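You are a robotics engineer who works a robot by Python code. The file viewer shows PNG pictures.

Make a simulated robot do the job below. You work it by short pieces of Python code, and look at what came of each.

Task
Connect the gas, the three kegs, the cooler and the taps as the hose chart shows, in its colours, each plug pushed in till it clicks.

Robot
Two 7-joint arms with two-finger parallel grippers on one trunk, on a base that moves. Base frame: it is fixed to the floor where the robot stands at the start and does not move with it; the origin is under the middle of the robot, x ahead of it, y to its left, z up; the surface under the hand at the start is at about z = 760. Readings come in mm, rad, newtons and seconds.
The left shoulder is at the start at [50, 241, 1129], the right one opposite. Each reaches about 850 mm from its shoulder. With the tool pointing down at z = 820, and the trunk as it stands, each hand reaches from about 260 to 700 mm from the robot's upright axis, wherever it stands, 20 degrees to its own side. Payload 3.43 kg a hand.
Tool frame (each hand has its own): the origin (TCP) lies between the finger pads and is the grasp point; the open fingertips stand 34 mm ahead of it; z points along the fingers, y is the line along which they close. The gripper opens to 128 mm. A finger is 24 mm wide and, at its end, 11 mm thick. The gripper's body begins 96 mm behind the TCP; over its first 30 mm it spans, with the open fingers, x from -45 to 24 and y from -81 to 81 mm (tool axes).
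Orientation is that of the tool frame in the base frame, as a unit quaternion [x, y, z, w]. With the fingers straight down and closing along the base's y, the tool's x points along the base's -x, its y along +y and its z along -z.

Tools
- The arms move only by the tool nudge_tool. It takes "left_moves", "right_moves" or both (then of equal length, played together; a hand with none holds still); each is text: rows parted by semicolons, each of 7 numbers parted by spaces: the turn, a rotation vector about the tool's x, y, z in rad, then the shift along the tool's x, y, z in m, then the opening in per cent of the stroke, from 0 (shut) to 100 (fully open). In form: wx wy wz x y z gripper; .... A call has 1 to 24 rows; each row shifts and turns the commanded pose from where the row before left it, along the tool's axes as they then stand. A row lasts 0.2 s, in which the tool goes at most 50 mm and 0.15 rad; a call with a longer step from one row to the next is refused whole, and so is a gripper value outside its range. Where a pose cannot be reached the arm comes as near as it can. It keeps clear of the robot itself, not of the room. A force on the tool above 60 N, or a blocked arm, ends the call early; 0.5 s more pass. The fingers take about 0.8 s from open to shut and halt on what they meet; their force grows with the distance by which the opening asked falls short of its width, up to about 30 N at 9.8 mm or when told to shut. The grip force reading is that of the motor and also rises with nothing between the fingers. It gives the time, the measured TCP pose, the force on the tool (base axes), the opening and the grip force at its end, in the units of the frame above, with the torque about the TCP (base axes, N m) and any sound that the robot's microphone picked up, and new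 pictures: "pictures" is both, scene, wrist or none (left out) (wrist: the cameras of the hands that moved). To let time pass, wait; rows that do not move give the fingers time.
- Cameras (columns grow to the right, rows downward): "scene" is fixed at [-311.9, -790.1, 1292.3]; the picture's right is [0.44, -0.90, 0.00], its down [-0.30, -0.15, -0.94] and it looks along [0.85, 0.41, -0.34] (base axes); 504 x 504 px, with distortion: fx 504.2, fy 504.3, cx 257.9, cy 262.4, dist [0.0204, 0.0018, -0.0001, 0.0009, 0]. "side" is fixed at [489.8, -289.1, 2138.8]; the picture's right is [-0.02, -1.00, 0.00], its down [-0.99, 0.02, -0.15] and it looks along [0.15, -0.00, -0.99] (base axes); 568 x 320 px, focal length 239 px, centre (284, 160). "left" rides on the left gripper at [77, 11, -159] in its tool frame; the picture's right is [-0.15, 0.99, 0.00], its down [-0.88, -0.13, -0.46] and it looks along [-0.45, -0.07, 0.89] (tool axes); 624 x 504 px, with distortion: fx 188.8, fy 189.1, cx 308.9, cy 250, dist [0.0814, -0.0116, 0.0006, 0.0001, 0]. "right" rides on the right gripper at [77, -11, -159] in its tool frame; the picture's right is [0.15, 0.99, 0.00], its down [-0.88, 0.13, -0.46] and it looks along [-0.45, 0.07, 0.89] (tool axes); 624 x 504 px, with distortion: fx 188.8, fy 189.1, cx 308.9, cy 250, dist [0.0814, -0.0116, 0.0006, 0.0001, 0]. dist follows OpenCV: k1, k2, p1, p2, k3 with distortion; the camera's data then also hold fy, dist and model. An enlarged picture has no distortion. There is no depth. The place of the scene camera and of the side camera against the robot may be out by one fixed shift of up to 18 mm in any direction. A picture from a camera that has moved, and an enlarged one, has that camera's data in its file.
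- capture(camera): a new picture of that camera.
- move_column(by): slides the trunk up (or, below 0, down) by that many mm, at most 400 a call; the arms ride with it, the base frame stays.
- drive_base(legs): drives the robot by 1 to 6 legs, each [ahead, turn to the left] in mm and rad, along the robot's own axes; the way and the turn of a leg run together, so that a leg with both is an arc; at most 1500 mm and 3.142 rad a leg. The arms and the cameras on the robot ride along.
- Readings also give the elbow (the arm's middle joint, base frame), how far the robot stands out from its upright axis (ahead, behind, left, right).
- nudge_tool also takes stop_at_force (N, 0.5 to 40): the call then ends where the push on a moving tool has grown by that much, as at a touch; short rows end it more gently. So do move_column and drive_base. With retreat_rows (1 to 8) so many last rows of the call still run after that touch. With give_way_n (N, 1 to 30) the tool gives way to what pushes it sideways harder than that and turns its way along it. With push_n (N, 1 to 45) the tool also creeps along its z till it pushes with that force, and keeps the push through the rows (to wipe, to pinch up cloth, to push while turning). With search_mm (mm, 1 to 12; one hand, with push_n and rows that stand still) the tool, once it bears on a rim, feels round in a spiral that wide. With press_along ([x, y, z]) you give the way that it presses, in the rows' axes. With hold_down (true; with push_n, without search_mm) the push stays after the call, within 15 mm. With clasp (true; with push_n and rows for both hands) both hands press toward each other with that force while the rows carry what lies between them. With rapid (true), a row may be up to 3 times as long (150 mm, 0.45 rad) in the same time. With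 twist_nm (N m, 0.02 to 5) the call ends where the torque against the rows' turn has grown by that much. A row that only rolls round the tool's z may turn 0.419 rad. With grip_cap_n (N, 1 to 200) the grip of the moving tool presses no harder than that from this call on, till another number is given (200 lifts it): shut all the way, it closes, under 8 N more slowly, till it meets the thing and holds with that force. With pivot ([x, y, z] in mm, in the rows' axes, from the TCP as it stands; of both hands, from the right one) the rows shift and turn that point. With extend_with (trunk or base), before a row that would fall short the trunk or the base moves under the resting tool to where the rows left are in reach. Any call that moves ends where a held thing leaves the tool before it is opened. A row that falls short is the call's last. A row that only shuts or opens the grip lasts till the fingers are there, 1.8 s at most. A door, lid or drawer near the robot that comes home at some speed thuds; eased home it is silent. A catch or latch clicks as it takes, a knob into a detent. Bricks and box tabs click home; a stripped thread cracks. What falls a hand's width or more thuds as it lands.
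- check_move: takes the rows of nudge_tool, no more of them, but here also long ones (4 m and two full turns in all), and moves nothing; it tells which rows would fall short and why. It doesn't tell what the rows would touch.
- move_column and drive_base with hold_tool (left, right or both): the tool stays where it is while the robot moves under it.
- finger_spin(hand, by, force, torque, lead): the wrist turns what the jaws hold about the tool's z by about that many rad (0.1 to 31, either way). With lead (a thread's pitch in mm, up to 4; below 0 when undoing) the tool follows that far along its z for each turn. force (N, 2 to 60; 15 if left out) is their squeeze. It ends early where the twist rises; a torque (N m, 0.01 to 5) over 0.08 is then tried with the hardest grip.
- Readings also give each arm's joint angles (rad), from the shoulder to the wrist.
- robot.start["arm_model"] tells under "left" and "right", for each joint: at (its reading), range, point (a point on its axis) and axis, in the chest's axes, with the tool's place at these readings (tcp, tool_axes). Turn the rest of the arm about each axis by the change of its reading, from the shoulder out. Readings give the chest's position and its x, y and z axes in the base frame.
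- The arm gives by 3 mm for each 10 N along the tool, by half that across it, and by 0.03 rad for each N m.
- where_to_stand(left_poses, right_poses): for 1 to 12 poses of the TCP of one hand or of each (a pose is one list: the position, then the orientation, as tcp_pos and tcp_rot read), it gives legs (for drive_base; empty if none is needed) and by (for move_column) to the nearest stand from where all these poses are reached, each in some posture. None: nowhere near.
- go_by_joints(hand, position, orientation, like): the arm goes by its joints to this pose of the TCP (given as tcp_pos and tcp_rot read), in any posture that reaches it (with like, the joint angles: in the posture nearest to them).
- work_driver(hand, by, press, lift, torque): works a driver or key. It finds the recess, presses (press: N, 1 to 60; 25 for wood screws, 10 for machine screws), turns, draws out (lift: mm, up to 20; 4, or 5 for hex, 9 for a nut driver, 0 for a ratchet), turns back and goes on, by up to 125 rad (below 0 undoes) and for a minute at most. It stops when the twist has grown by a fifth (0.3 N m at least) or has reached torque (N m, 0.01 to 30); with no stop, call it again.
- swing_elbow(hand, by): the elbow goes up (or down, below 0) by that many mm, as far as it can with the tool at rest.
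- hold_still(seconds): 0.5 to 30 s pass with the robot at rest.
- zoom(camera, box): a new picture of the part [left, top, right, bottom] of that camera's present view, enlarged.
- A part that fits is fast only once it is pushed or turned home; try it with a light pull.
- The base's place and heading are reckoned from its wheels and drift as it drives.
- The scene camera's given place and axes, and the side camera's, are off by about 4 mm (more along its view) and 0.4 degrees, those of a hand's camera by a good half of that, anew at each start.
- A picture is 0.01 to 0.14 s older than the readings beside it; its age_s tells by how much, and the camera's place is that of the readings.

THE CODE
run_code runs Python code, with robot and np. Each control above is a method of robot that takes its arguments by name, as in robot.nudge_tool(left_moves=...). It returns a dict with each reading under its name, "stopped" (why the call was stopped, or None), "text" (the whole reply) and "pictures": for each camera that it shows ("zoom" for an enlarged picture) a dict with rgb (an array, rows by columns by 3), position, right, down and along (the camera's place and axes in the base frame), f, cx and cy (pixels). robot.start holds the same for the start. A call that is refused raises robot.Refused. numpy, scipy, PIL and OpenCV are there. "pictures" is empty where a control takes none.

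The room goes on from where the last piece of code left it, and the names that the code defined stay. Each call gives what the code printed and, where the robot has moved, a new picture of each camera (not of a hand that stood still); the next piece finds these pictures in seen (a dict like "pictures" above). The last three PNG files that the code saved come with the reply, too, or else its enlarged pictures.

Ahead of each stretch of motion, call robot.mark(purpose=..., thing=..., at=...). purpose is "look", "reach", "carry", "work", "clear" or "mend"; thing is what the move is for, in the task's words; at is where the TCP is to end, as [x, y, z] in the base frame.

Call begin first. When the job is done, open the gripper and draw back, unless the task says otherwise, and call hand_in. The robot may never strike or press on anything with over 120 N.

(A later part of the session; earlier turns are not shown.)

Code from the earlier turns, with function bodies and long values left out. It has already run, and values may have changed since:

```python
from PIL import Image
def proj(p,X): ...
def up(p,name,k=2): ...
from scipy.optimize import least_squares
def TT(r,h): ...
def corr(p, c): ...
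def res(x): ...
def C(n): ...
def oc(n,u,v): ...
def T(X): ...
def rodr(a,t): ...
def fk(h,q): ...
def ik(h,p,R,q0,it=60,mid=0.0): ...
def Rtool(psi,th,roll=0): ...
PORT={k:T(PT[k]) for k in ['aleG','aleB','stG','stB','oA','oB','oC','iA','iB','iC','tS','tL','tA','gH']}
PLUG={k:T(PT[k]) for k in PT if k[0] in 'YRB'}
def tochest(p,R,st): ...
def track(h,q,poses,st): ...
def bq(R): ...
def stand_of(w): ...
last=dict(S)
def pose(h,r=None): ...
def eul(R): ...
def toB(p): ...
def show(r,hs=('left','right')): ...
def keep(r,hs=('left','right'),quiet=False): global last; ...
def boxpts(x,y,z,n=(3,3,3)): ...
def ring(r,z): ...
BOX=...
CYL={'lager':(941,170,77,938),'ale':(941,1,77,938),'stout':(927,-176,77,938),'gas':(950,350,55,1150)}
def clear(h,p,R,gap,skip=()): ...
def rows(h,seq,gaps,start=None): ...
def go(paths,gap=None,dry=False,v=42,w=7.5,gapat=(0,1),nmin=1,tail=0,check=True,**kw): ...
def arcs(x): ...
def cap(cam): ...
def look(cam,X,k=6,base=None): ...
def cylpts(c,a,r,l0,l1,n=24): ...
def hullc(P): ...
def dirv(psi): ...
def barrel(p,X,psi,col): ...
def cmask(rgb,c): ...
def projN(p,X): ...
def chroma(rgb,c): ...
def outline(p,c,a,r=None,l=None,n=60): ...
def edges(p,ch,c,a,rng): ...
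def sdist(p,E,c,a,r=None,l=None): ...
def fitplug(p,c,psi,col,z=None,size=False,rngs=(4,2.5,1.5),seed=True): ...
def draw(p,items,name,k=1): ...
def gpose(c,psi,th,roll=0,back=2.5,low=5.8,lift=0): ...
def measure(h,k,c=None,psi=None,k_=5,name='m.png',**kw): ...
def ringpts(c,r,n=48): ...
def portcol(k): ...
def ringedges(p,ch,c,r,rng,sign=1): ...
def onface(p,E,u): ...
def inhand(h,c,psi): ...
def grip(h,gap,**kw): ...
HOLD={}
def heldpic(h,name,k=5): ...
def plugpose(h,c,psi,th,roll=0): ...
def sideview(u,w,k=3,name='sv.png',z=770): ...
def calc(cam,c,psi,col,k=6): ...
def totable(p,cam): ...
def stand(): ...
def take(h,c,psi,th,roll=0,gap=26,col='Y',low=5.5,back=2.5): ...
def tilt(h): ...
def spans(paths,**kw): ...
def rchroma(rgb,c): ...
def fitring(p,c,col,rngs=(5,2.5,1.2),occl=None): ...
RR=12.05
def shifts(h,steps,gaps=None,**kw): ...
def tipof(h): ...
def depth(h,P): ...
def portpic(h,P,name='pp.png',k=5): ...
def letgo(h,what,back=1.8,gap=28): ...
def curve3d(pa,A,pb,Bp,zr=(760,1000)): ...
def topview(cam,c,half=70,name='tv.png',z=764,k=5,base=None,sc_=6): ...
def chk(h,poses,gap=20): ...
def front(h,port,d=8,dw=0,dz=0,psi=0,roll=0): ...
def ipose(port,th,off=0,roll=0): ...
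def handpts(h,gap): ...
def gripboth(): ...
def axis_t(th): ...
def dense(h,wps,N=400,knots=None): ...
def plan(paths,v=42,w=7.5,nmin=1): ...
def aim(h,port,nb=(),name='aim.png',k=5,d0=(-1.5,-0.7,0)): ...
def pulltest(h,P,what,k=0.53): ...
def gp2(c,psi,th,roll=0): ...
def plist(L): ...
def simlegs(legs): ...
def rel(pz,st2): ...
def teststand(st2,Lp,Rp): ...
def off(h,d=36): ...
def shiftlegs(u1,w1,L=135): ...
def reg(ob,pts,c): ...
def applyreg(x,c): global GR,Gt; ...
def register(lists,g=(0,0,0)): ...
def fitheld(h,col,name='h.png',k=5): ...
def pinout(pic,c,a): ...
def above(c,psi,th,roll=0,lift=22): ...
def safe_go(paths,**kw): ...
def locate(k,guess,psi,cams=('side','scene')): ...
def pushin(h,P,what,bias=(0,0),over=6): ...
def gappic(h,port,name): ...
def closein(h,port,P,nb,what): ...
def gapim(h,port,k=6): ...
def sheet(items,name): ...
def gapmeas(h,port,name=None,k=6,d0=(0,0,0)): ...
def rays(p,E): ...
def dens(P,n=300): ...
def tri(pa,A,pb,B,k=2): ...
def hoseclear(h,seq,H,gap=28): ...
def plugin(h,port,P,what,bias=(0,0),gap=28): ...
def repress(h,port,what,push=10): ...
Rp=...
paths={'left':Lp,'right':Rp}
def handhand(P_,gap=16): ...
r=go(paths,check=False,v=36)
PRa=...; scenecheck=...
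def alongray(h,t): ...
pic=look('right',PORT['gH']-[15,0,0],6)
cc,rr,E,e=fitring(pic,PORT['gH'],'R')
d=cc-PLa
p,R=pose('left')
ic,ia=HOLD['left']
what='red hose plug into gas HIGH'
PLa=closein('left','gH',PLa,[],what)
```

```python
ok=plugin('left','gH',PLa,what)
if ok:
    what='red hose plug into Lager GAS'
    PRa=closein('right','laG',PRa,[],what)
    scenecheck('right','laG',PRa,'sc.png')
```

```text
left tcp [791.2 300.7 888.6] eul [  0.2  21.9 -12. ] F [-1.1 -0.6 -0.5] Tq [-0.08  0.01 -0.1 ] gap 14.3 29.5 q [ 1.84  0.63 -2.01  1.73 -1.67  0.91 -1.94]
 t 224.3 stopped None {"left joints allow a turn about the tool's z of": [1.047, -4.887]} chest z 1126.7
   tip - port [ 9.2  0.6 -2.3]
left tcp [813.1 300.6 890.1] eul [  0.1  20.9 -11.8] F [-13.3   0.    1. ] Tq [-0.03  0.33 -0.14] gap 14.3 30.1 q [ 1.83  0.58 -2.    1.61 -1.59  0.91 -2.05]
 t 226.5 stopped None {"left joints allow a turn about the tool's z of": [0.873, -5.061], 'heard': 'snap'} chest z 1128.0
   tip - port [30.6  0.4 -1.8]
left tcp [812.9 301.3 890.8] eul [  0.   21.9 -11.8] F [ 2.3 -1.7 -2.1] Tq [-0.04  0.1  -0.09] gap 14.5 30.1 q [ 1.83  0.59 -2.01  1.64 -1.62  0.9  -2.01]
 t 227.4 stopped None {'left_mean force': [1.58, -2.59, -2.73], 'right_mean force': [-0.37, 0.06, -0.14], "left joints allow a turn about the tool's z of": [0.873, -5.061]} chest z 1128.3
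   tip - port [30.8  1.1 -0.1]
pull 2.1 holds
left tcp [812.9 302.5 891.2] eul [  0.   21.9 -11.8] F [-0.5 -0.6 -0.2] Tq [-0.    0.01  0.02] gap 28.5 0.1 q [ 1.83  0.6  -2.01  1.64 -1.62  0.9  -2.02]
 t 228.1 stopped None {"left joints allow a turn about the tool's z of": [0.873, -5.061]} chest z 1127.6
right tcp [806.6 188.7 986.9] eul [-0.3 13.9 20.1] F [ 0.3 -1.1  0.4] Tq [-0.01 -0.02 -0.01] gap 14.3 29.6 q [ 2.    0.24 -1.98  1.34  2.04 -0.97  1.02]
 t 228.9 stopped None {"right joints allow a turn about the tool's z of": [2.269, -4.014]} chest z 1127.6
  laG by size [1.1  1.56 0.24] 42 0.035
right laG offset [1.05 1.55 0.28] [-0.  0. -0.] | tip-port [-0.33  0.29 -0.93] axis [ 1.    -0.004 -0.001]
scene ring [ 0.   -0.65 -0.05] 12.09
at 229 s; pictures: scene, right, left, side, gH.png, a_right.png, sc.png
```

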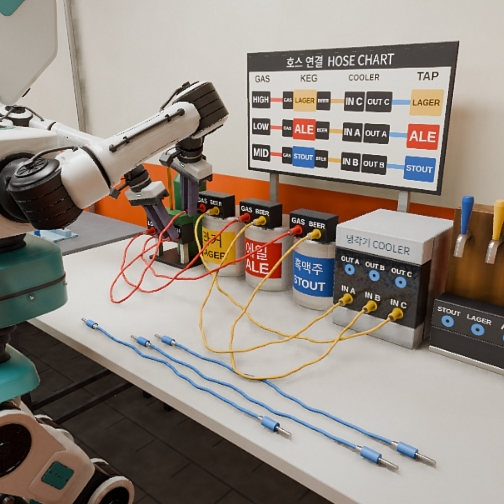

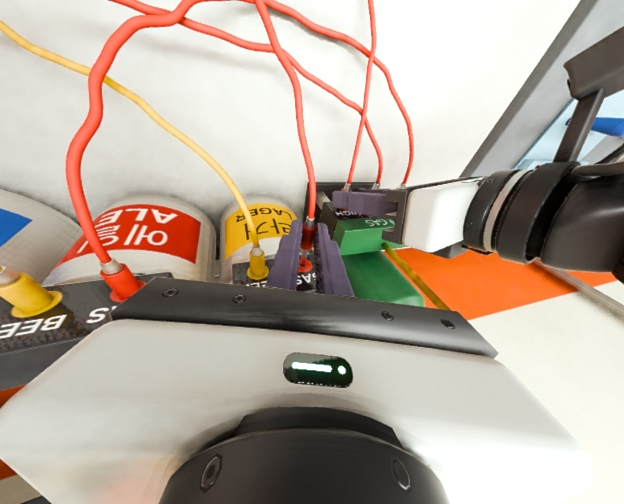

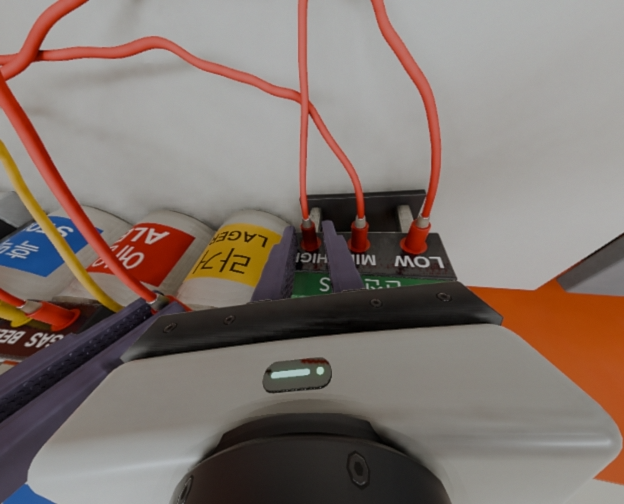

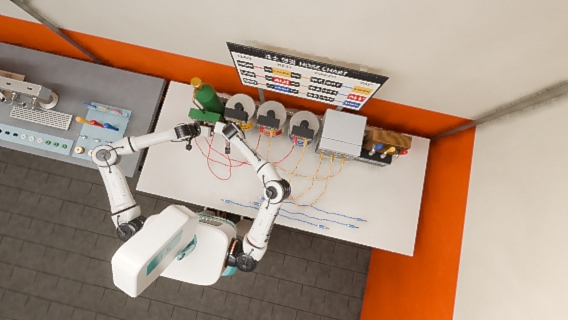

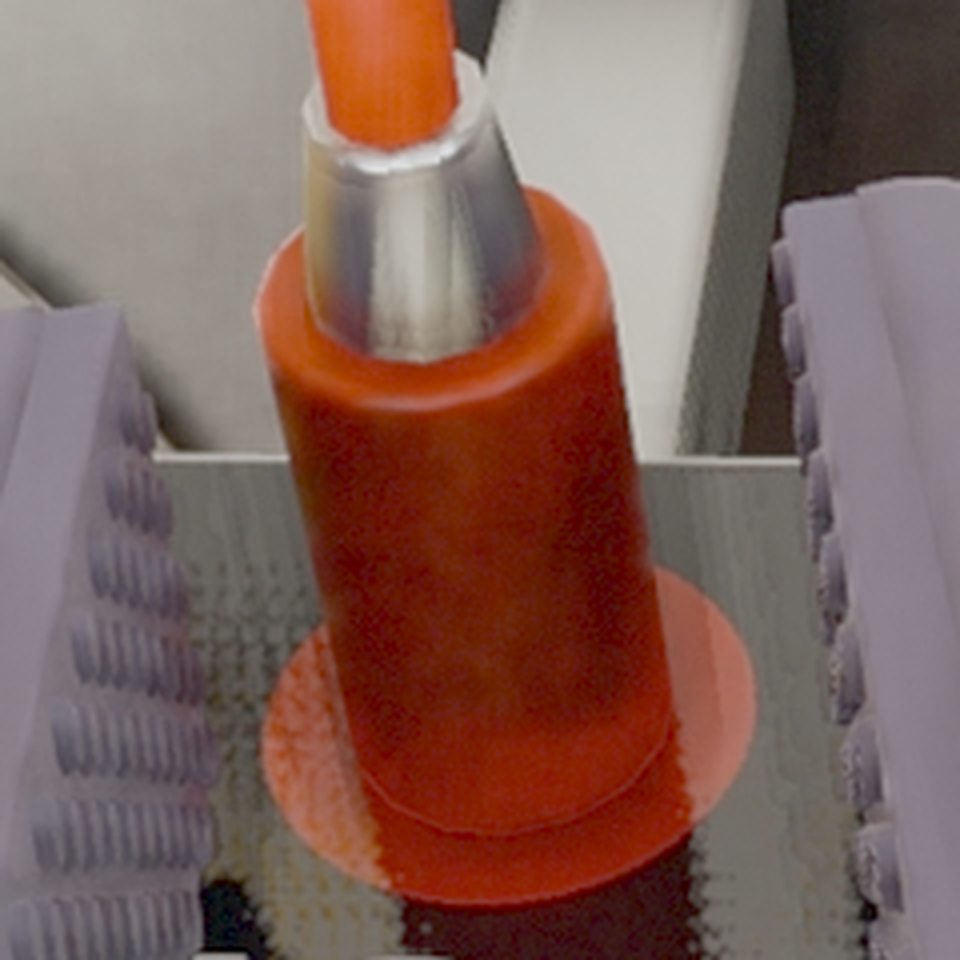

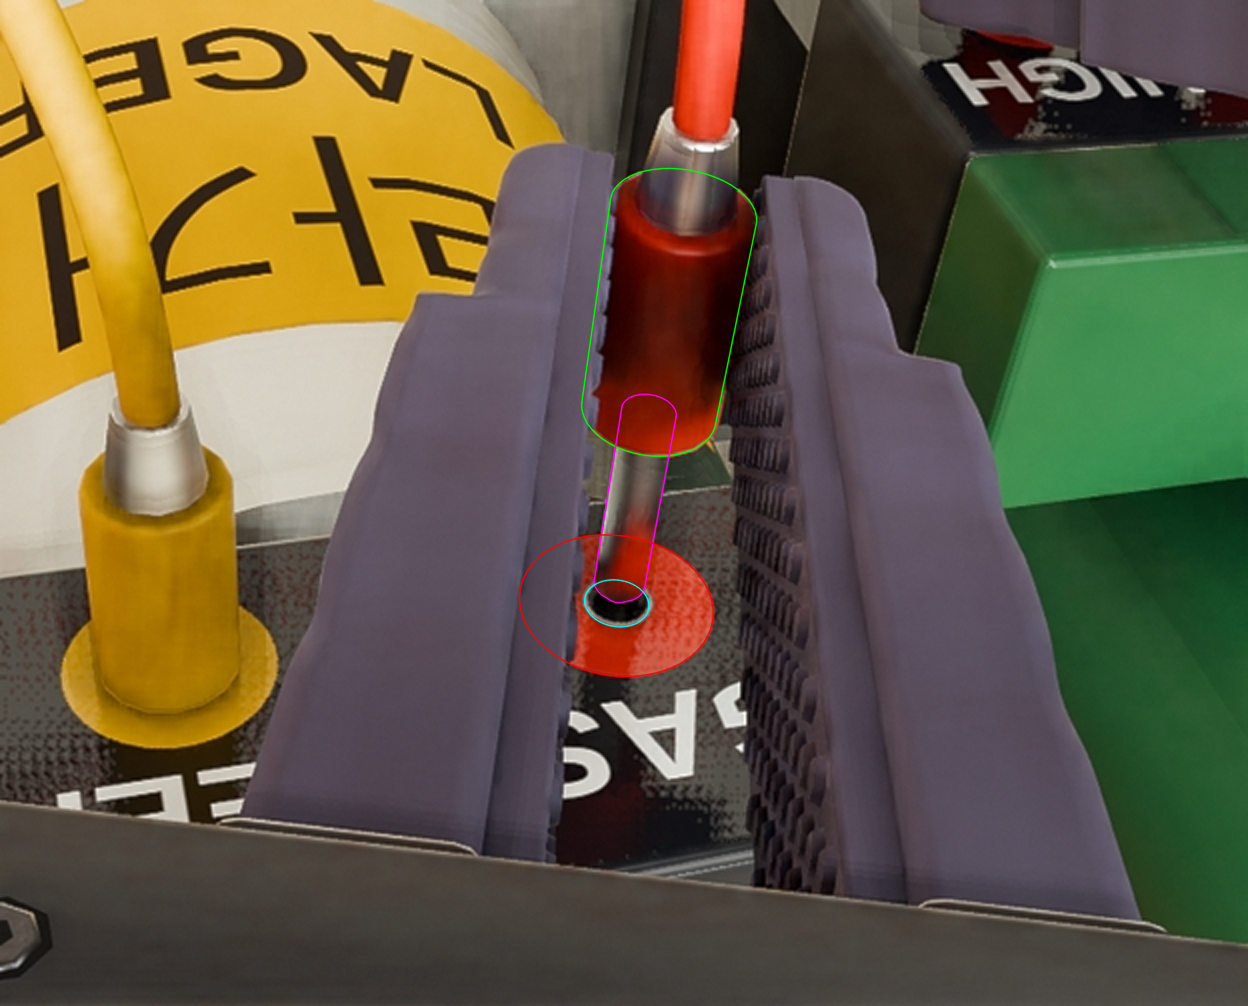

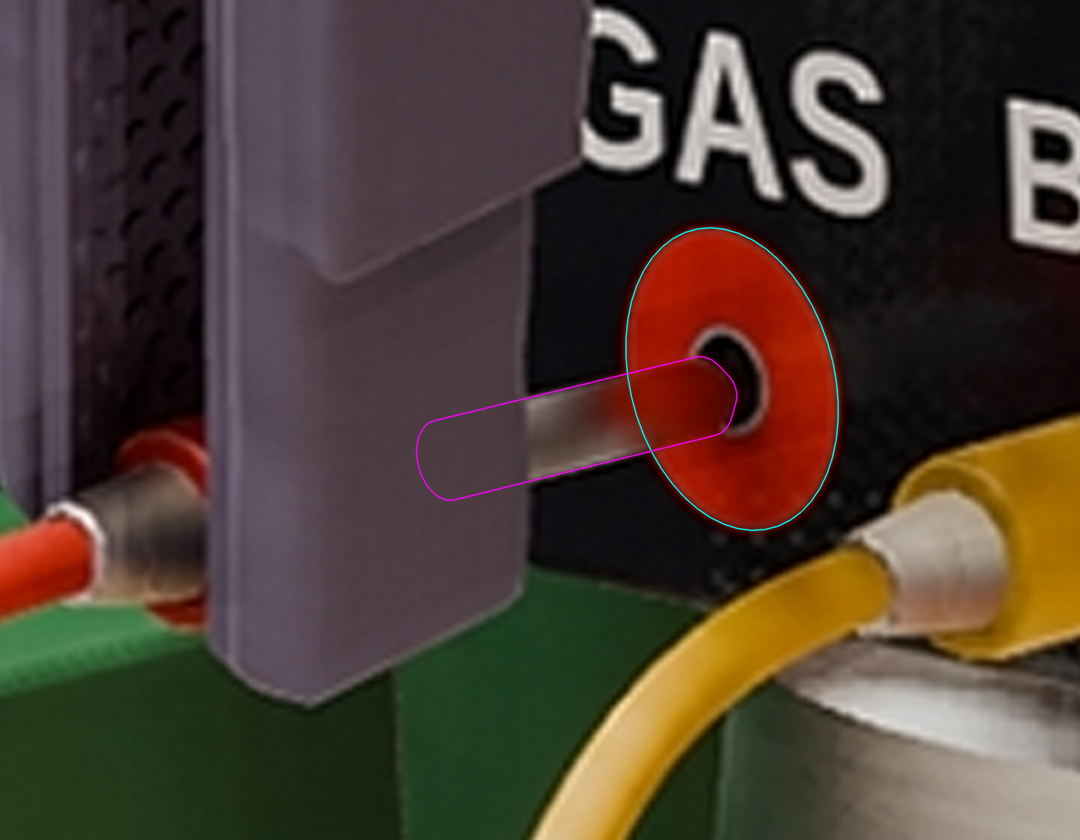

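```python
ok=plugin('right','laG',PRa,what)
gappic('right','laB','g1.png')
```

```text
right tcp [817.  186.5 988.4] eul [-0.4 13.7 20.1] F [-2.   1.  -1.8] Tq [-0.06  0.15  0.01] gap 14.3 29.8 q [ 1.97  0.22 -1.97  1.27  2.05 -1.    0.98]
 t 230.8 stopped None {"right joints allow a turn about the tool's z of": [2.443, -4.014]} chest z 1127.6
   tip - port [ 9.9 -1.9  0.3]
right tcp [837.5 188.2 988.7] eul [-0.4 13.1 20. ] F [-11.9  -0.1   0.1] Tq [-0.03  0.32  0.07] gap 14.3 30.2 q [ 1.92  0.18 -1.94  1.12  2.07 -1.05  0.88]
 t 232.9 stopped None {"right joints allow a turn about the tool's z of": [2.443, -3.84], 'heard': 'snap'} chest z 1128.0
   tip - port [30.2 -0.1  0.1]
right tcp [836. 188. 987.] eul [-0.1 14.  20.2] F [ 0.8  3.5 -0.5] Tq [0.09 0.05 0.14] gap 14.3 30.2 q [ 1.94  0.19 -1.96  1.16  2.08 -1.01  0.9 ]
 t 233.8 stopped None {'left_mean force': [0.58, -0.16, -0.61], 'right_mean force': [2.26, 3.08, -0.76], "right joints allow a turn about the tool's z of": [2.443, -3.84]} chest z 1125.8
   tip - port [29.2 -0.3 -0.7]
right tcp [836.  188.1 986.9] eul [-0.1 14.2 20.4] F [ 3.7  2.  -2.6] Tq [0.06 0.01 0.11] gap 14.3 30.2 q [ 1.95  0.19 -1.97  1.16  2.07 -1.01  0.91]
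 t 234.5 stopped None {'left_mean force': [-0.29, -0.14, -0.33], 'right_mean force': [3.95, 1.85, -1.8], "right joints allow a turn about the tool's z of": [2.443, -3.84]} chest z 1125.8
   tip - port [29.2 -0.1 -0.6]
pull 3.4 holds
right tcp [836.1 187.9 987.7] eul [-0.1 14.2 20.2] F [ 0.   0.3 -0.5] Tq [-0.    0.02 -0.01] gap 28.3 0.0 q [ 1.95  0.19 -1.97  1.17  2.07 -1.01  0.91]
 t 235.6 stopped None {"right joints allow a turn about the tool's z of": [2.443, -3.84]} chest z 1125.8
at 236 s; pictures: scene, right, side, laG.png, g1.png
```

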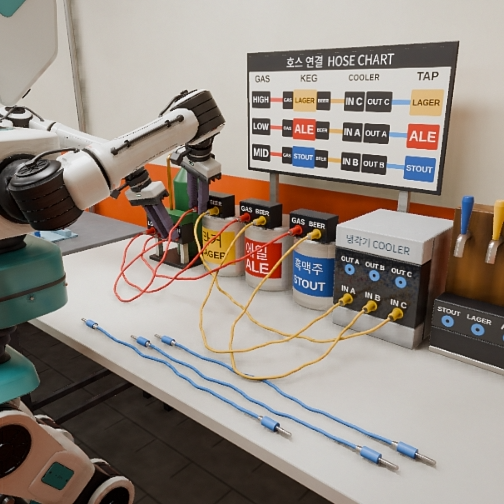

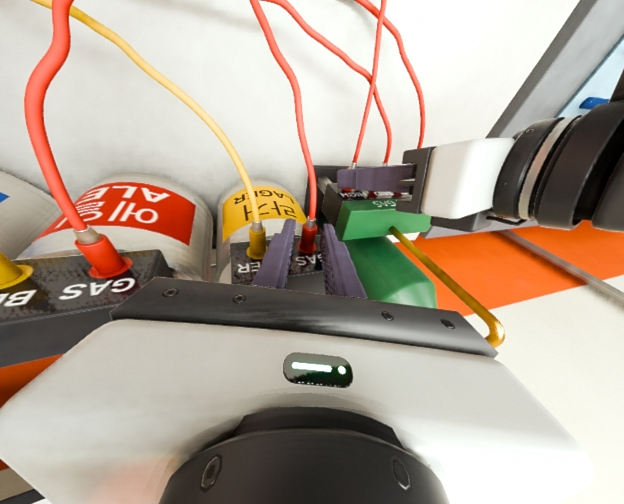

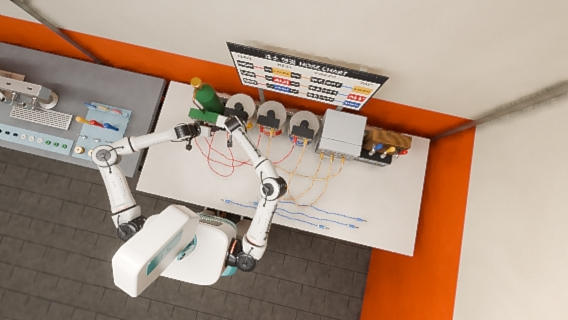

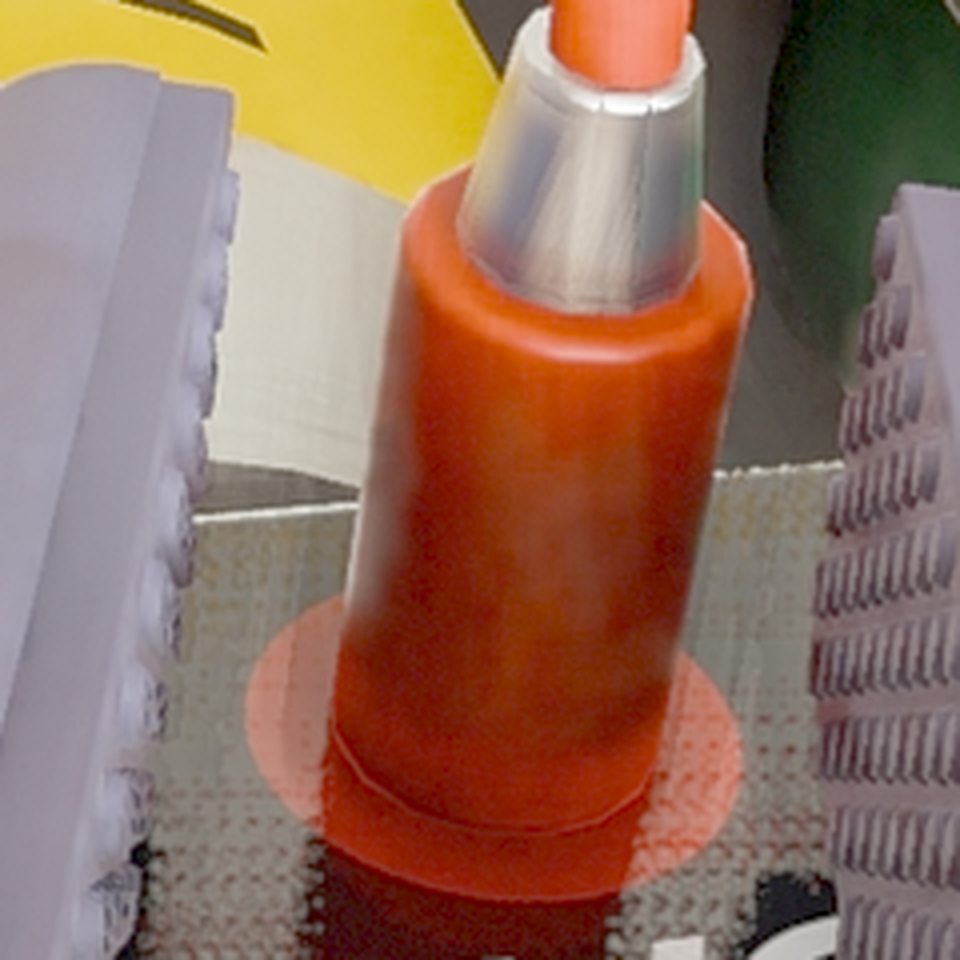

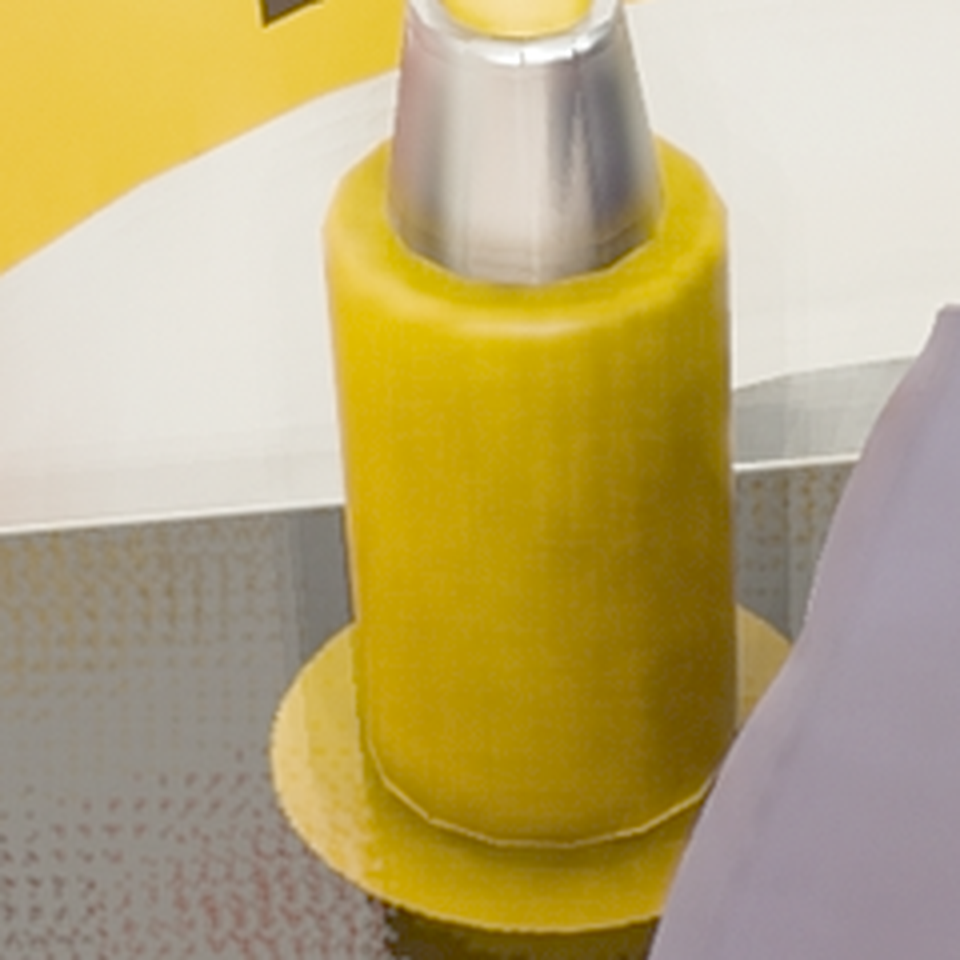

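```python
def pxgap(h,port):
    pic=look(h,PORT[port]-[8,0,0],6); P=PORT[port]; v=pic['position']-P; a0=np.arctan2(v[2],v[1]); e=np.array([0,np.cos(a0),np.sin(a0)])
    q=projN(pic,[P+RR*e]+[P+7.4*e-[g,0,0] for g in (0,0.5,1,1.5)]); print(h,port,(4*np.linalg.norm(q[1:]-q[0],axis=1)).round())
pxgap('right','laG'); pxgap('right','laB'); pxgap('left','gH')
for h,p in [('right','laB'),('right','laG'),('right','aleG'),('left','gH'),('left','gM'),('left','gL')]:
    try: gapmeas(h,p)
    except Exception as e: print(p,'err',e)
for k in ['B1L','B2L','B3L','B1R','B2R','B3R']:
    try: print(locate(k,PLUG[k],90 if k[-1]=='L' else -90))
    except Exception as e: print(k,'err',e)
ps=look('side',np.array([600,-300,770.]),2.6); up(ps,'s1.png',2)
pc=look('scene',np.array([600,-330,800.]),1.8); up(pc,'s2.png',2)
```

```text
right laG [67. 75. 83. 92.]
right laB [ 76.  85.  93. 102.]
left gH [73. 80. 87. 95.]
right laB ring [0.   2.72 0.87] 34 0.037 edge at 0.55 darkest 0.05
right laG ring [0.   2.13 1.05] 52 0.069 edge at 0.7 darkest 0.4
right aleG ring [ 0.    0.44 -1.01] 19 0.257 edge at 0.9 darkest -1.0
left gH ring [ 0.   -0.43  0.91] 52 0.042 edge at -0.15 darkest -0.7
left gM ring [ 0.   -0.52  1.06] 52 0.002 edge at -0.1 darkest -0.4
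left gL ring [ 0.   -0.72  1.24] 52 0.039 edge at 0.6 darkest -0.15
  B1L side [473.7 -15.   91. ] 57 0.22
  B1L scene [511.7 -52.8  91.1] 53 0.3
(array([473.667, -15.038, 767.5  ]), np.float64(90.95311919138524))
  B2L side [473.8 -11.3  90.4] 56 0.21
  B2L scene [474.2 -15.5  89.4] 54 0.34
(array([473.756, -11.332, 767.5  ]), np.float64(90.36868432337872))
  B3L side [449.8 144.6  88.5] 60 0.19
  B3L scene [450.3 144.   87.7] 52 0.31
(array([449.801, 144.599, 767.5  ]), np.float64(88.54539986818487))
  B1R side [ 519.5 -596.   -89. ] 60 0.23
  B1R scene [ 519.8 -595.8  -89. ] 58 0.2
(array([ 519.452, -595.982,  767.5  ]), np.float64(-89.00473242669507))
  B2R side [ 474.8 -559.5  -89.8] 60 0.22
  B2R scene [ 475.2 -559.2  -89.9] 58 0.24
(array([ 474.847, -559.471,  767.5  ]), np.float64(-89.80424879226952))
  B3R side [ 434.1 -399.7  -91.4] 60 0.26
  B3R scene [ 434.7 -399.3  -91.8] 55 0.18
(array([ 434.136, -399.694,  767.5  ]), np.float64(-91.43549029314615))
at 236 s; pictures: s1.png, s2.png
```

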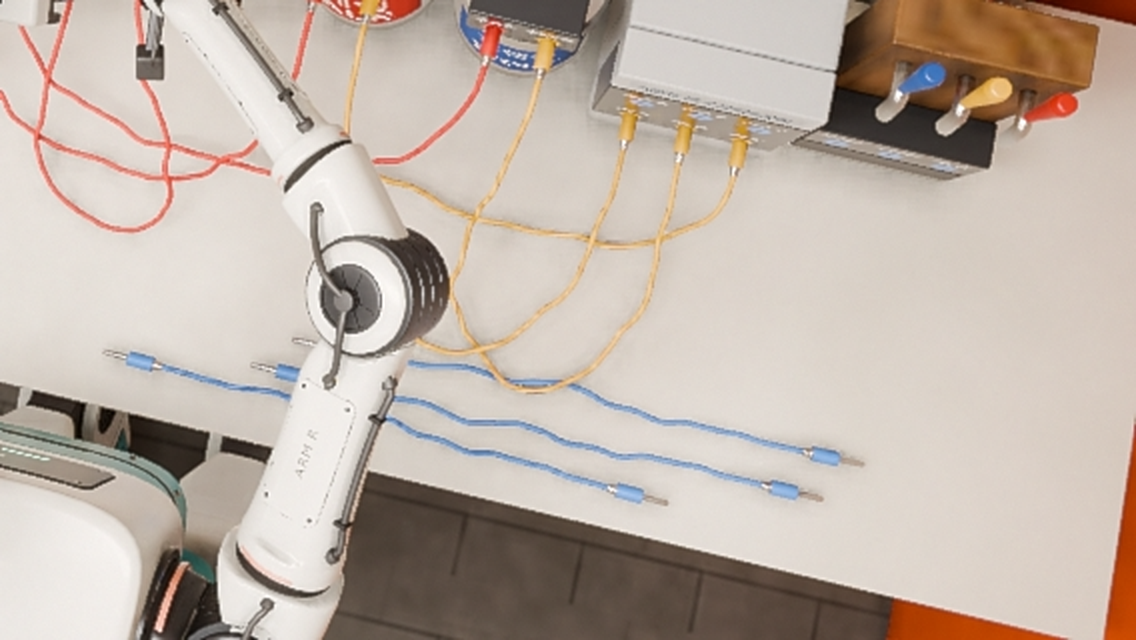

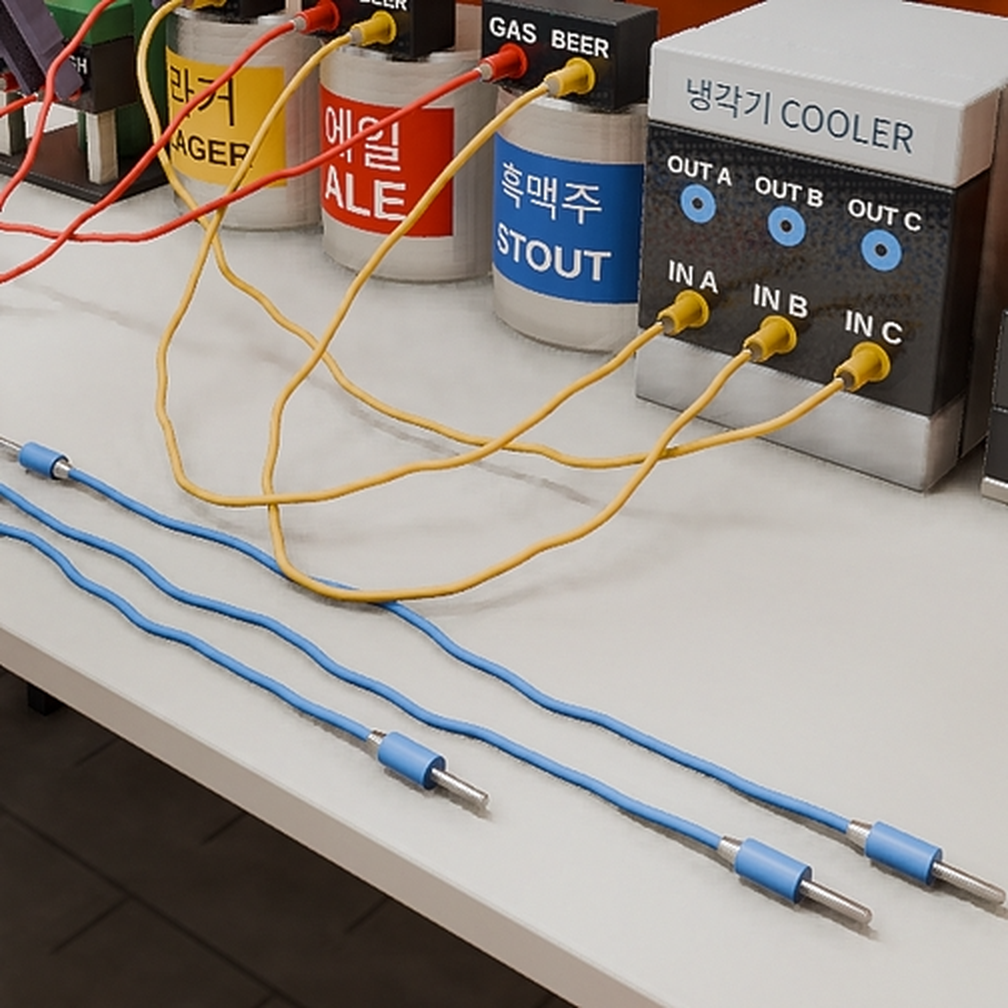

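```python
PLUG['B1L']=np.array([511.7,-52.8,767.5]); PLUG['B2L']=np.array([474.0,-15.3,767.5])
print(BOX,CYL)
def tstand(st2,Lp,Rp):
    out=[]
    for h,L,home in [('left',Lp,(np.array([650,400,1000.]),Rtool(40,20))),('right',Rp,(np.array([650,-60,1000.]),Rtool(-30,20)))]:
        for nm,pz in L:
            t=chk(h,[home,rel(pz,st2)])
            if not t.startswith('every'):
                i=t.find('('); out.append(h[0]+' '+nm+': '+t[i:i+95])
    print(st2,'all ok' if not out else ''); [print('    ',o) for o in out]
Lp=[(k,gpose(PLUG[k],90,22)) for k in('B1L','B2L','B3L')]+[(p,ipose(p,22,-8,-20)) for p in('oA','oB','oC')]
Rp=[(k,gpose(PLUG[k],-80,20)) for k in('B1R','B2R','B3R')]+[(p,ipose(p,20,-8,10)) for p in('tS','tL','tA')]
for u0 in (140,190):
    for w0 in (-220,-290,-360):
        tstand((u0,w0,0),Lp,Rp)
```

```text
{'table': ([394, -921, 730], [1069, 675, 760]), 'cooler': ([821.5, -468, 760], [1020, -270, 997]), 'tapbox': ([841, -672, 760], [891, -495, 878]), 'tower': ([890, -672, 760], [960, -495, 1060]), 'faucets': ([836, -655, 972], [890, -512, 1200]), 'manifold': ([837, 262, 838], [885, 436, 937]), 'gasfoot': ([841, 264, 760], [1000, 437, 768]), 'pipe': ([852, 340, 936], [960, 360, 1200]), 'laBlk': ([862.6, 117, 938], [910, 223, 997]), 'aleBlk': ([862, -53, 938], [910, 54, 997]), 'stBlk': ([847.7, -230, 938], [896, -123, 997]), 'chart': ([1020, -500, 760], [1069, 330, 1500])} {'lager': (941, 170, 77, 938), 'ale': (941, 1, 77, 938), 'stout': (927, -176, 77, 938), 'gas': (950, 350, 55, 1150)}
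(140, -220, 0) 
     l oA: (row 2: the arm would meet the other arm; short by 123.0 mm and 0.244 rad; no clear posture rea
     l oB: (row 2: the arm would meet the other arm; short by 139.0 mm and 0.244 rad; no clear posture rea
     l oC: (row 2: the arm would meet the other arm; short by 214.0 mm and 0.332 rad; no clear posture rea
     r B3R: (row 2: joint 6, 7 at its end (1 is at the shoulder); short by 13.0 mm and 0.052 rad; another p
(140, -290, 0) 
     l oA: (row 2: the arm would meet the other arm; short by 54.0 mm and 0.122 rad; the last pose is in r
     l oB: (row 2: the arm would meet the other arm; short by 116.0 mm and 0.227 rad; no clear posture rea
     l oC: (row 2: the arm would meet the other arm; short by 136.0 mm and 0.244 rad; no clear posture rea
     r B3R: (row 2: the arm would meet the robot's body; short by 36.0 mm and 0.122 rad; another posture of
(140, -360, 0) 
     l oB: (row 2: the arm would meet the other arm; short by 34.0 mm and 0.087 rad; the last pose is in r
     l oC: (row 2: the arm would meet the other arm; short by 109.0 mm and 0.227 rad; the last pose is in 
     r B3R: (row 2: the arm would meet the robot's body; short by 51.0 mm and 0.14 rad; another posture of 
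(190, -220, 0) 
     l oA: (row 2: the arm would meet the other arm; short by 52.0 mm and 0.122 rad; the last pose is in r
     l oB: (row 2: the arm would meet the other arm; short by 126.0 mm and 0.244 rad; no clear posture rea
     l oC: (row 2: the arm would meet the other arm; short by 194.0 mm and 0.314 rad; no clear posture rea
     r B3R: (row 2: joint 6, 7 at its end (1 is at the shoulder); short by 56.0 mm and 0.175 rad; another p
(190, -290, 0) 
     l oA: (row 2: the arm would meet the other arm; short by 21.0 mm and 0.052 rad; the last pose is in r
     l oB: (row 2: the arm would meet the other arm; short by 49.0 mm and 0.122 rad; the last pose is in r
     l oC: (row 2: the arm would meet the other arm; short by 114.0 mm and 0.209 rad; no clear posture rea
     r B3R: (row 2: the arm would meet the robot's body; short by 67.0 mm and 0.192 rad; another posture of
(190, -360, 0) 
     l oB: (row 2: the arm would meet the other arm; short by 11.0 mm and 0.035 rad; the last pose is in r
     l oC: (row 2: the arm would meet the other arm; short by 47.0 mm and 0.105 rad; the last pose is in r
     r B2R: (row 2: joint 6, 7 at its end (1 is at the shoulder); short by 10.0 mm and 0.035 rad; another p
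     r B3R: (row 2: the arm would meet the robot's body; short by 85.0 mm and 0.227 rad; another posture of
at 236 s; pictures: scene, side
```

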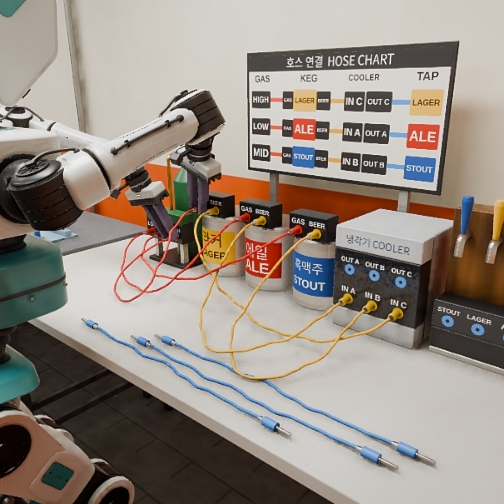

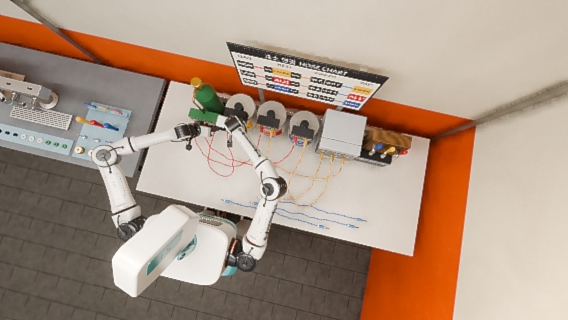

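```python
import time,re
def chk2(Ls,Rs,gap=20):
    return robot.check_move(left_moves='; '.join(rows('left',Ls,[gap]*len(Ls))),right_moves='; '.join(rows('right',Rs,[gap]*len(Rs))))['text']
HL=(np.array([680,430,1000.]),Rtool(35,22)); HR=(np.array([680,-80,1000.]),Rtool(-30,20))
def short(t):
    return 'ok' if t.startswith('every') else ' | '.join(m[0][0]+':'+m[1][:34]+' '+m[2] for m in re.findall(r'(left|right) hand would fall short.*?\(row \d+: (.*?); short by ([\d.]+)',t))or t[:120]
def tstand2(st2,thL=26,thR=24,rl=-20,rr=8,psR=-78,which=('B3','B2','C','A')):
    out=[]
    T={'B3':(gpose(PLUG['B3L'],90,thL),gpose(PLUG['B3R'],psR,thR)),'B2':(gpose(PLUG['B2L'],90,thL),gpose(PLUG['B2R'],psR,thR)),'B1':(gpose(PLUG['B1L'],90,thL),gpose(PLUG['B1R'],psR,thR)),
       'C':(ipose('oC',thL,-9,rl),ipose('tL',thR,-9,rr)),'B':(ipose('oB',thL,-9,rl),ipose('tS',thR,-9,rr)),'A':(ipose('oA',thL,-9,0),ipose('tA',thR,-9,0))}
    for k in which:
        a,b=T[k]; out.append(k+' '+short(chk2([HL,rel(a,st2)],[HR,rel(b,st2)])))
    print(st2,out)
t0=time.time()
for st in [(100,-260,0),(100,-330,0),(130,-300,0),(130,-200,-15),(130,-280,-15),(100,-240,-15),(160,-200,-15),(140,-150,-25),(120,-220,-25)]:
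    tstand2(st)
print(time.time()-t0)
```

```text
(100, -260, 0) ["B3 r:the arm would meet the robot's bod 3.0", 'B2 ok', "C l:the arm would meet the robot's bod 43.0", "A l:the arm would meet the robot's bod 15.0"]
(100, -330, 0) ["B3 r:the arm would meet the robot's bod 16.0", 'B2 ok', 'C ok', 'A ok']
(130, -300, 0) ["B3 r:the arm would meet the robot's bod 37.0", 'B2 ok', 'C ok', 'A ok']
(130, -200, -15) ['B3 ok', 'B2 ok', 'C r:the arm is stretched 24.0', 'A r:the arm is stretched 31.0']
(130, -280, -15) ['B3 ok', 'B2 ok', 'C r:the arm is stretched 6.0', 'A r:the arm is stretched 12.0']
(100, -240, -15) ['B3 ok', 'B2 ok', 'C r:joint 4 at its end (1 is at the sh 45.0', 'A r:the arm is stretched 52.0']
(160, -200, -15) ['B3 l:joint 4 at its end (1 is at the sh 127.0', 'B2 ok', 'C ok', 'A r:the arm is stretched 3.0']
(140, -150, -25) ['B3 l:joint 4 at its end (1 is at the sh 161.0', 'B2 ok', 'C r:the arm is stretched 72.0', 'A r:the arm is stretched 82.0']
(120, -220, -25) ['B3 l:joint 4 at its end (1 is at the sh 194.0', 'B2 ok', 'C r:the arm is stretched 75.0', 'A r:the arm is stretched 82.0']
15.902891874313354
at 236 s; pictures: scene, side
```

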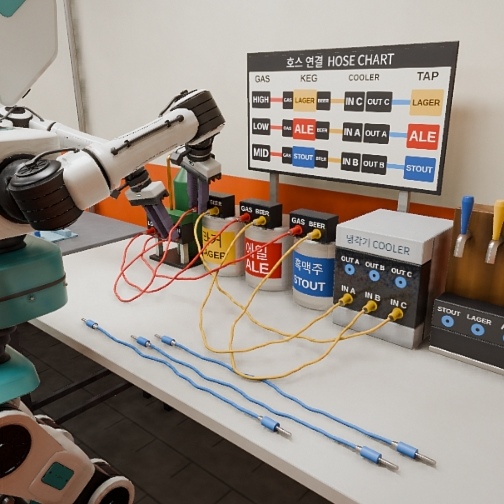

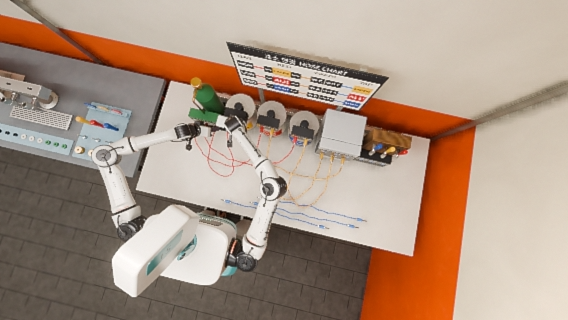

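```python
for st in [(140,-280,-10),(150,-280,-12),(160,-280,-14),(150,-260,-12),(150,-310,-12),(165,-300,-15),(135,-300,-8),(170,-270,-15)]:
    tstand2(st,which=('B3','B2','B1','C','B','A'))
print(last['stands out'])
```

```text
(140, -280, -10) ['B3 r:joint 6, 7 at its end (1 is at the 11.0', 'B2 ok', 'B1 ok', 'C ok', 'B ok', 'A ok']
(150, -280, -12) ['B3 r:joint 6, 7 at its end (1 is at the 11.0', 'B2 ok', 'B1 ok', 'C ok', 'B ok', 'A ok']
(160, -280, -14) ['B3 l:joint 4 at its end (1 is at the sh 162.0 | r:joint 6, 7 at its end (1 is at the 17.0', 'B2 ok', 'B1 ok', 'C ok', 'B ok', 'A ok']
(150, -260, -12) ['B3 r:joint 6, 7 at its end (1 is at the 6.0', 'B2 ok', 'B1 ok', 'C ok', 'B ok', 'A ok']
(150, -310, -12) ['B3 r:joint 6, 7 at its end (1 is at the 23.0', 'B2 ok', 'B1 ok', 'C ok', 'B ok', 'A ok']
(165, -300, -15) ['B3 l:joint 4 at its end (1 is at the sh 197.0 | r:joint 6, 7 at its end (1 is at the 26.0', 'B2 ok', 'B1 ok', 'C ok', 'B ok', 'A ok']
(135, -300, -8) ['B3 r:joint 6, 7 at its end (1 is at the 21.0', 'B2 ok', 'B1 ok', 'C ok', 'B ok', 'A ok']
(170, -270, -15) ['B3 l:joint 4 at its end (1 is at the sh 189.0 | r:joint 6, 7 at its end (1 is at the 20.0', 'B2 ok', 'B1 ok', 'C ok', 'B ok', 'A ok']
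[623.0, 280.0, 472.0, 354.0]
at 236 s; pictures: scene, side
```

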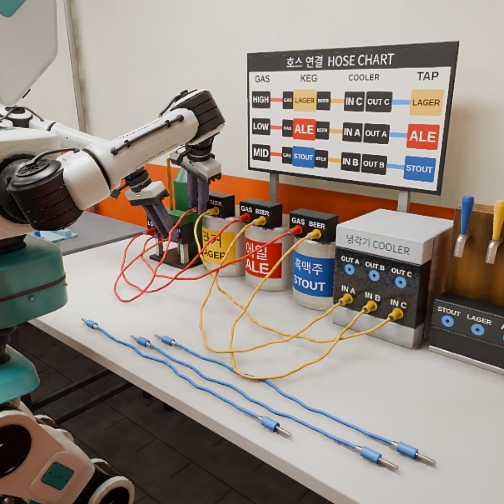

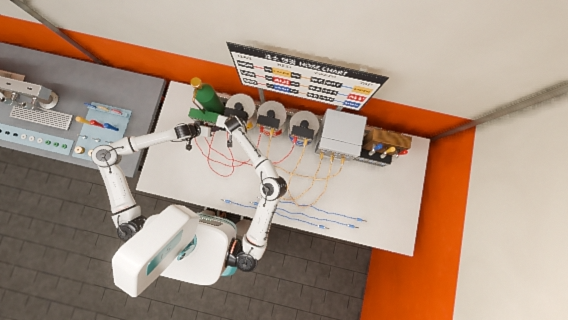

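```python
for st in [(140,-260,-10),(140,-240,-10),(130,-260,-9),(150,-260,-10),(140,-280,-9),(140,-260,-7),(140,-260,-13),(125,-260,-10)]:
    tstand2(st,thL=22,thR=21,psR=-76,which=('B3','C','B','A'))
for p,th,roll in (('tA',21,0),('tL',21,8),('tS',21,8),('tS',20,0),('tL',24,8),('iC',20,0)):
    print(p,th,roll,[(round(a,1),b,c) for a,b,c in clear('right',*ipose(p,th,0,roll),28)[:3]])
for p,th,roll in (('oA',22,0),('oB',22,-20),('oC',22,-20),('oA',22,-10)):
    print(p,th,roll,[(round(a,1),b,c) for a,b,c in clear('left',*ipose(p,th,0,roll),28)[:3]])
```

```text
(140, -260, -10) ['B3 ok', 'C ok', 'B ok', 'A ok']
(140, -240, -10) ['B3 ok', 'C ok', 'B ok', 'A ok']
(130, -260, -9) ['B3 ok', 'C ok', 'B ok', 'A ok']
(150, -260, -10) ['B3 ok', 'C ok', 'B ok', 'A ok']
(140, -280, -9) ['B3 ok', 'C ok', 'B ok', 'A ok']
(140, -260, -7) ['B3 ok', 'C ok', 'B ok', 'A ok']
(140, -260, -13) ['B3 ok', 'C r:the arm is stretched 4.0', 'B ok', 'A r:the arm is stretched 10.0']
(125, -260, -10) ['B3 ok', 'C r:the arm is stretched 6.0', 'B ok', 'A r:the arm is stretched 12.0']
tA 21 0 [(np.float64(4.7), 'finger', 'tapbox'), (np.float64(15.4), 'body', 'faucets'), (np.float64(46.0), 'finger', 'faucets')]
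tL 21 8 [(np.float64(4.7), 'finger', 'tapbox'), (np.float64(15.4), 'body', 'faucets'), (np.float64(44.4), 'finger', 'faucets')]
tS 21 8 [(np.float64(4.7), 'finger', 'tapbox'), (np.float64(15.4), 'body', 'faucets'), (np.float64(22.8), 'body', 'cooler')]
tS 20 0 [(np.float64(4.5), 'finger', 'tapbox'), (np.float64(13.0), 'body', 'faucets'), (np.float64(18.2), 'body', 'cooler')]
tL 24 8 [(np.float64(5.0), 'finger', 'tapbox'), (np.float64(22.8), 'body', 'faucets'), (np.float64(50.3), 'finger', 'faucets')]
iC 20 0 [(np.float64(4.5), 'finger', 'cooler'), (np.float64(18.0), 'body', 'cooler'), (np.float64(47.6), 'finger', 'tapbox')]
oA 22 0 [(np.float64(4.8), 'finger', 'cooler'), (np.float64(48.5), 'body', 'cooler'), (np.float64(65.7), 'finger', 'stBlk')]
oB 22 -20 [(np.float64(4.8), 'finger', 'cooler'), (np.float64(35.4), 'body', 'cooler'), (np.float64(76.3), 'body', 'stBlk')]
oC 22 -20 [(np.float64(4.8), 'finger', 'cooler'), (np.float64(35.4), 'body', 'cooler'), (np.float64(62.3), 'finger', 'tapbox')]
oA 22 -10 [(np.float64(4.8), 'finger', 'cooler'), (np.float64(43.9), 'body', 'cooler'), (np.float64(61.1), 'finger', 'stBlk')]
at 236 s; pictures: scene, side
```

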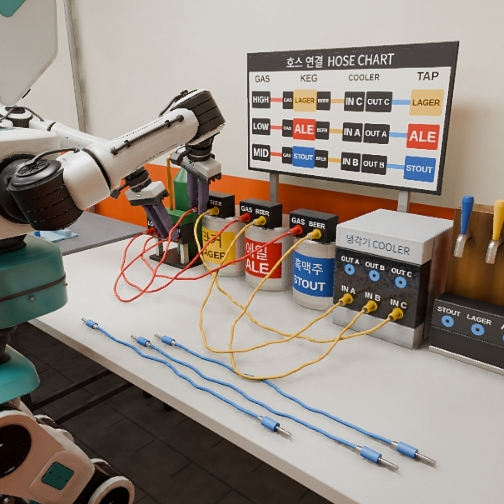

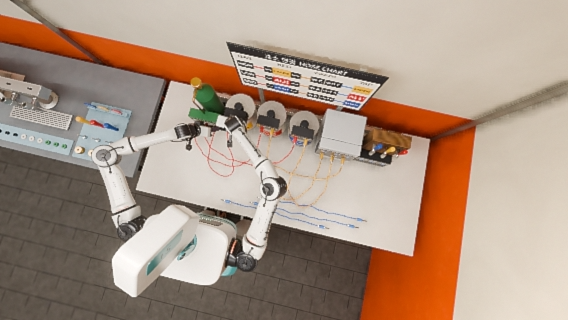

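```python
Lp=[off('left',45),(np.array([730,370,975.]),Rtool(18,22,-4)),(np.array([640,440,985.]),Rtool(40,22,0))]
Rp=[off('right',40),(np.array([735,80,1040.]),Rtool(-12,18,8)),(np.array([640,-30,1000.]),Rtool(-30,21,0))]
paths={'left':Lp,'right':Rp}; P_=plan(paths); print(handhand(P_,28))
print(np.array([q[0] for q in P_['left']]).round())
def f(x):
    e=simlegs([[-215,-0.6],[60,x[0]],[x[1],0],[90,x[2]]])[-1]; return [e[0]-147,e[1]+262,(e[2]+8.5)*5]
x=least_squares(f,[-0.85,390,1.3]).x; legs=[[-215.,-0.6],[60.,float(x[0])],[float(x[1]),0.],[90.,float(x[2])]]
print(legs); print(simlegs(legs)[3::4].round())
robot.mark(purpose='clear',thing='third red hose',at=toB(Rp[-1][0]))
r=safe_go(paths)
```

```text
[ 54.  73. 104. 124. 145. 172. 203. 228. 248. 258.]
[[804. 304. 907.]
 [788. 311. 934.]
 [768. 328. 953.]
 [753. 346. 965.]
 [736. 364. 973.]
 [716. 382. 978.]
 [694. 400. 981.]
 [671. 418. 984.]
 [651. 432. 985.]
 [640. 440. 985.]]
[[-215.0, -0.6], [60.0, -0.8820270375995258], [390.0489871699932, 0.0], [90.0, 1.3417469955291403]]
[[ 126.  191.  -18.]
 [  30.  238.  -35.]
 [  50.  216.  -60.]
 [  59.  188.  -85.]
 [  74.   -7.  -85.]
 [  90. -201.  -85.]
 [ 108. -241.  -47.]
 [ 147. -262.   -9.]]
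left 10 rows; least clearance 8.8 ('finger', 'manifold', 0) lowest fingertip 867.7
right 10 rows; least clearance 10.3 ('finger', 'laBlk', 0) lowest fingertip 962.6
check: every row is in reach
left 10 rows; least clearance 8.8 ('finger', 'manifold', 0) lowest fingertip 867.7
right 10 rows; least clearance 10.3 ('finger', 'laBlk', 0) lowest fingertip 962.6
left tcp [641.1 438.1 982.5] eul [40.4 22.4 -0.2] F [ 1.1  0.4 -0.1] Tq [0.05 0.01 0.01] gap 28.5 0.0 q [ 2.3   0.91 -2.1   2.25 -1.56  1.5  -1.2 ]
right tcp [639.5 -28.9 998.5] eul [-29.9  20.5   0.1] F [ 1.1 -0.2  0.7] Tq [ 0.01  0.   -0.04] gap 28.3 0.0 q [ 2.47  0.66 -2.22  2.21  1.77 -1.28  1.85]
 t 238.1 stopped None {"left joints allow a turn about the tool's z of": [1.745, -4.189], "right joints allow a turn about the tool's z of": [1.222, -4.887]} chest z 1124.5
at 238 s; pictures: scene, right, left, side
```

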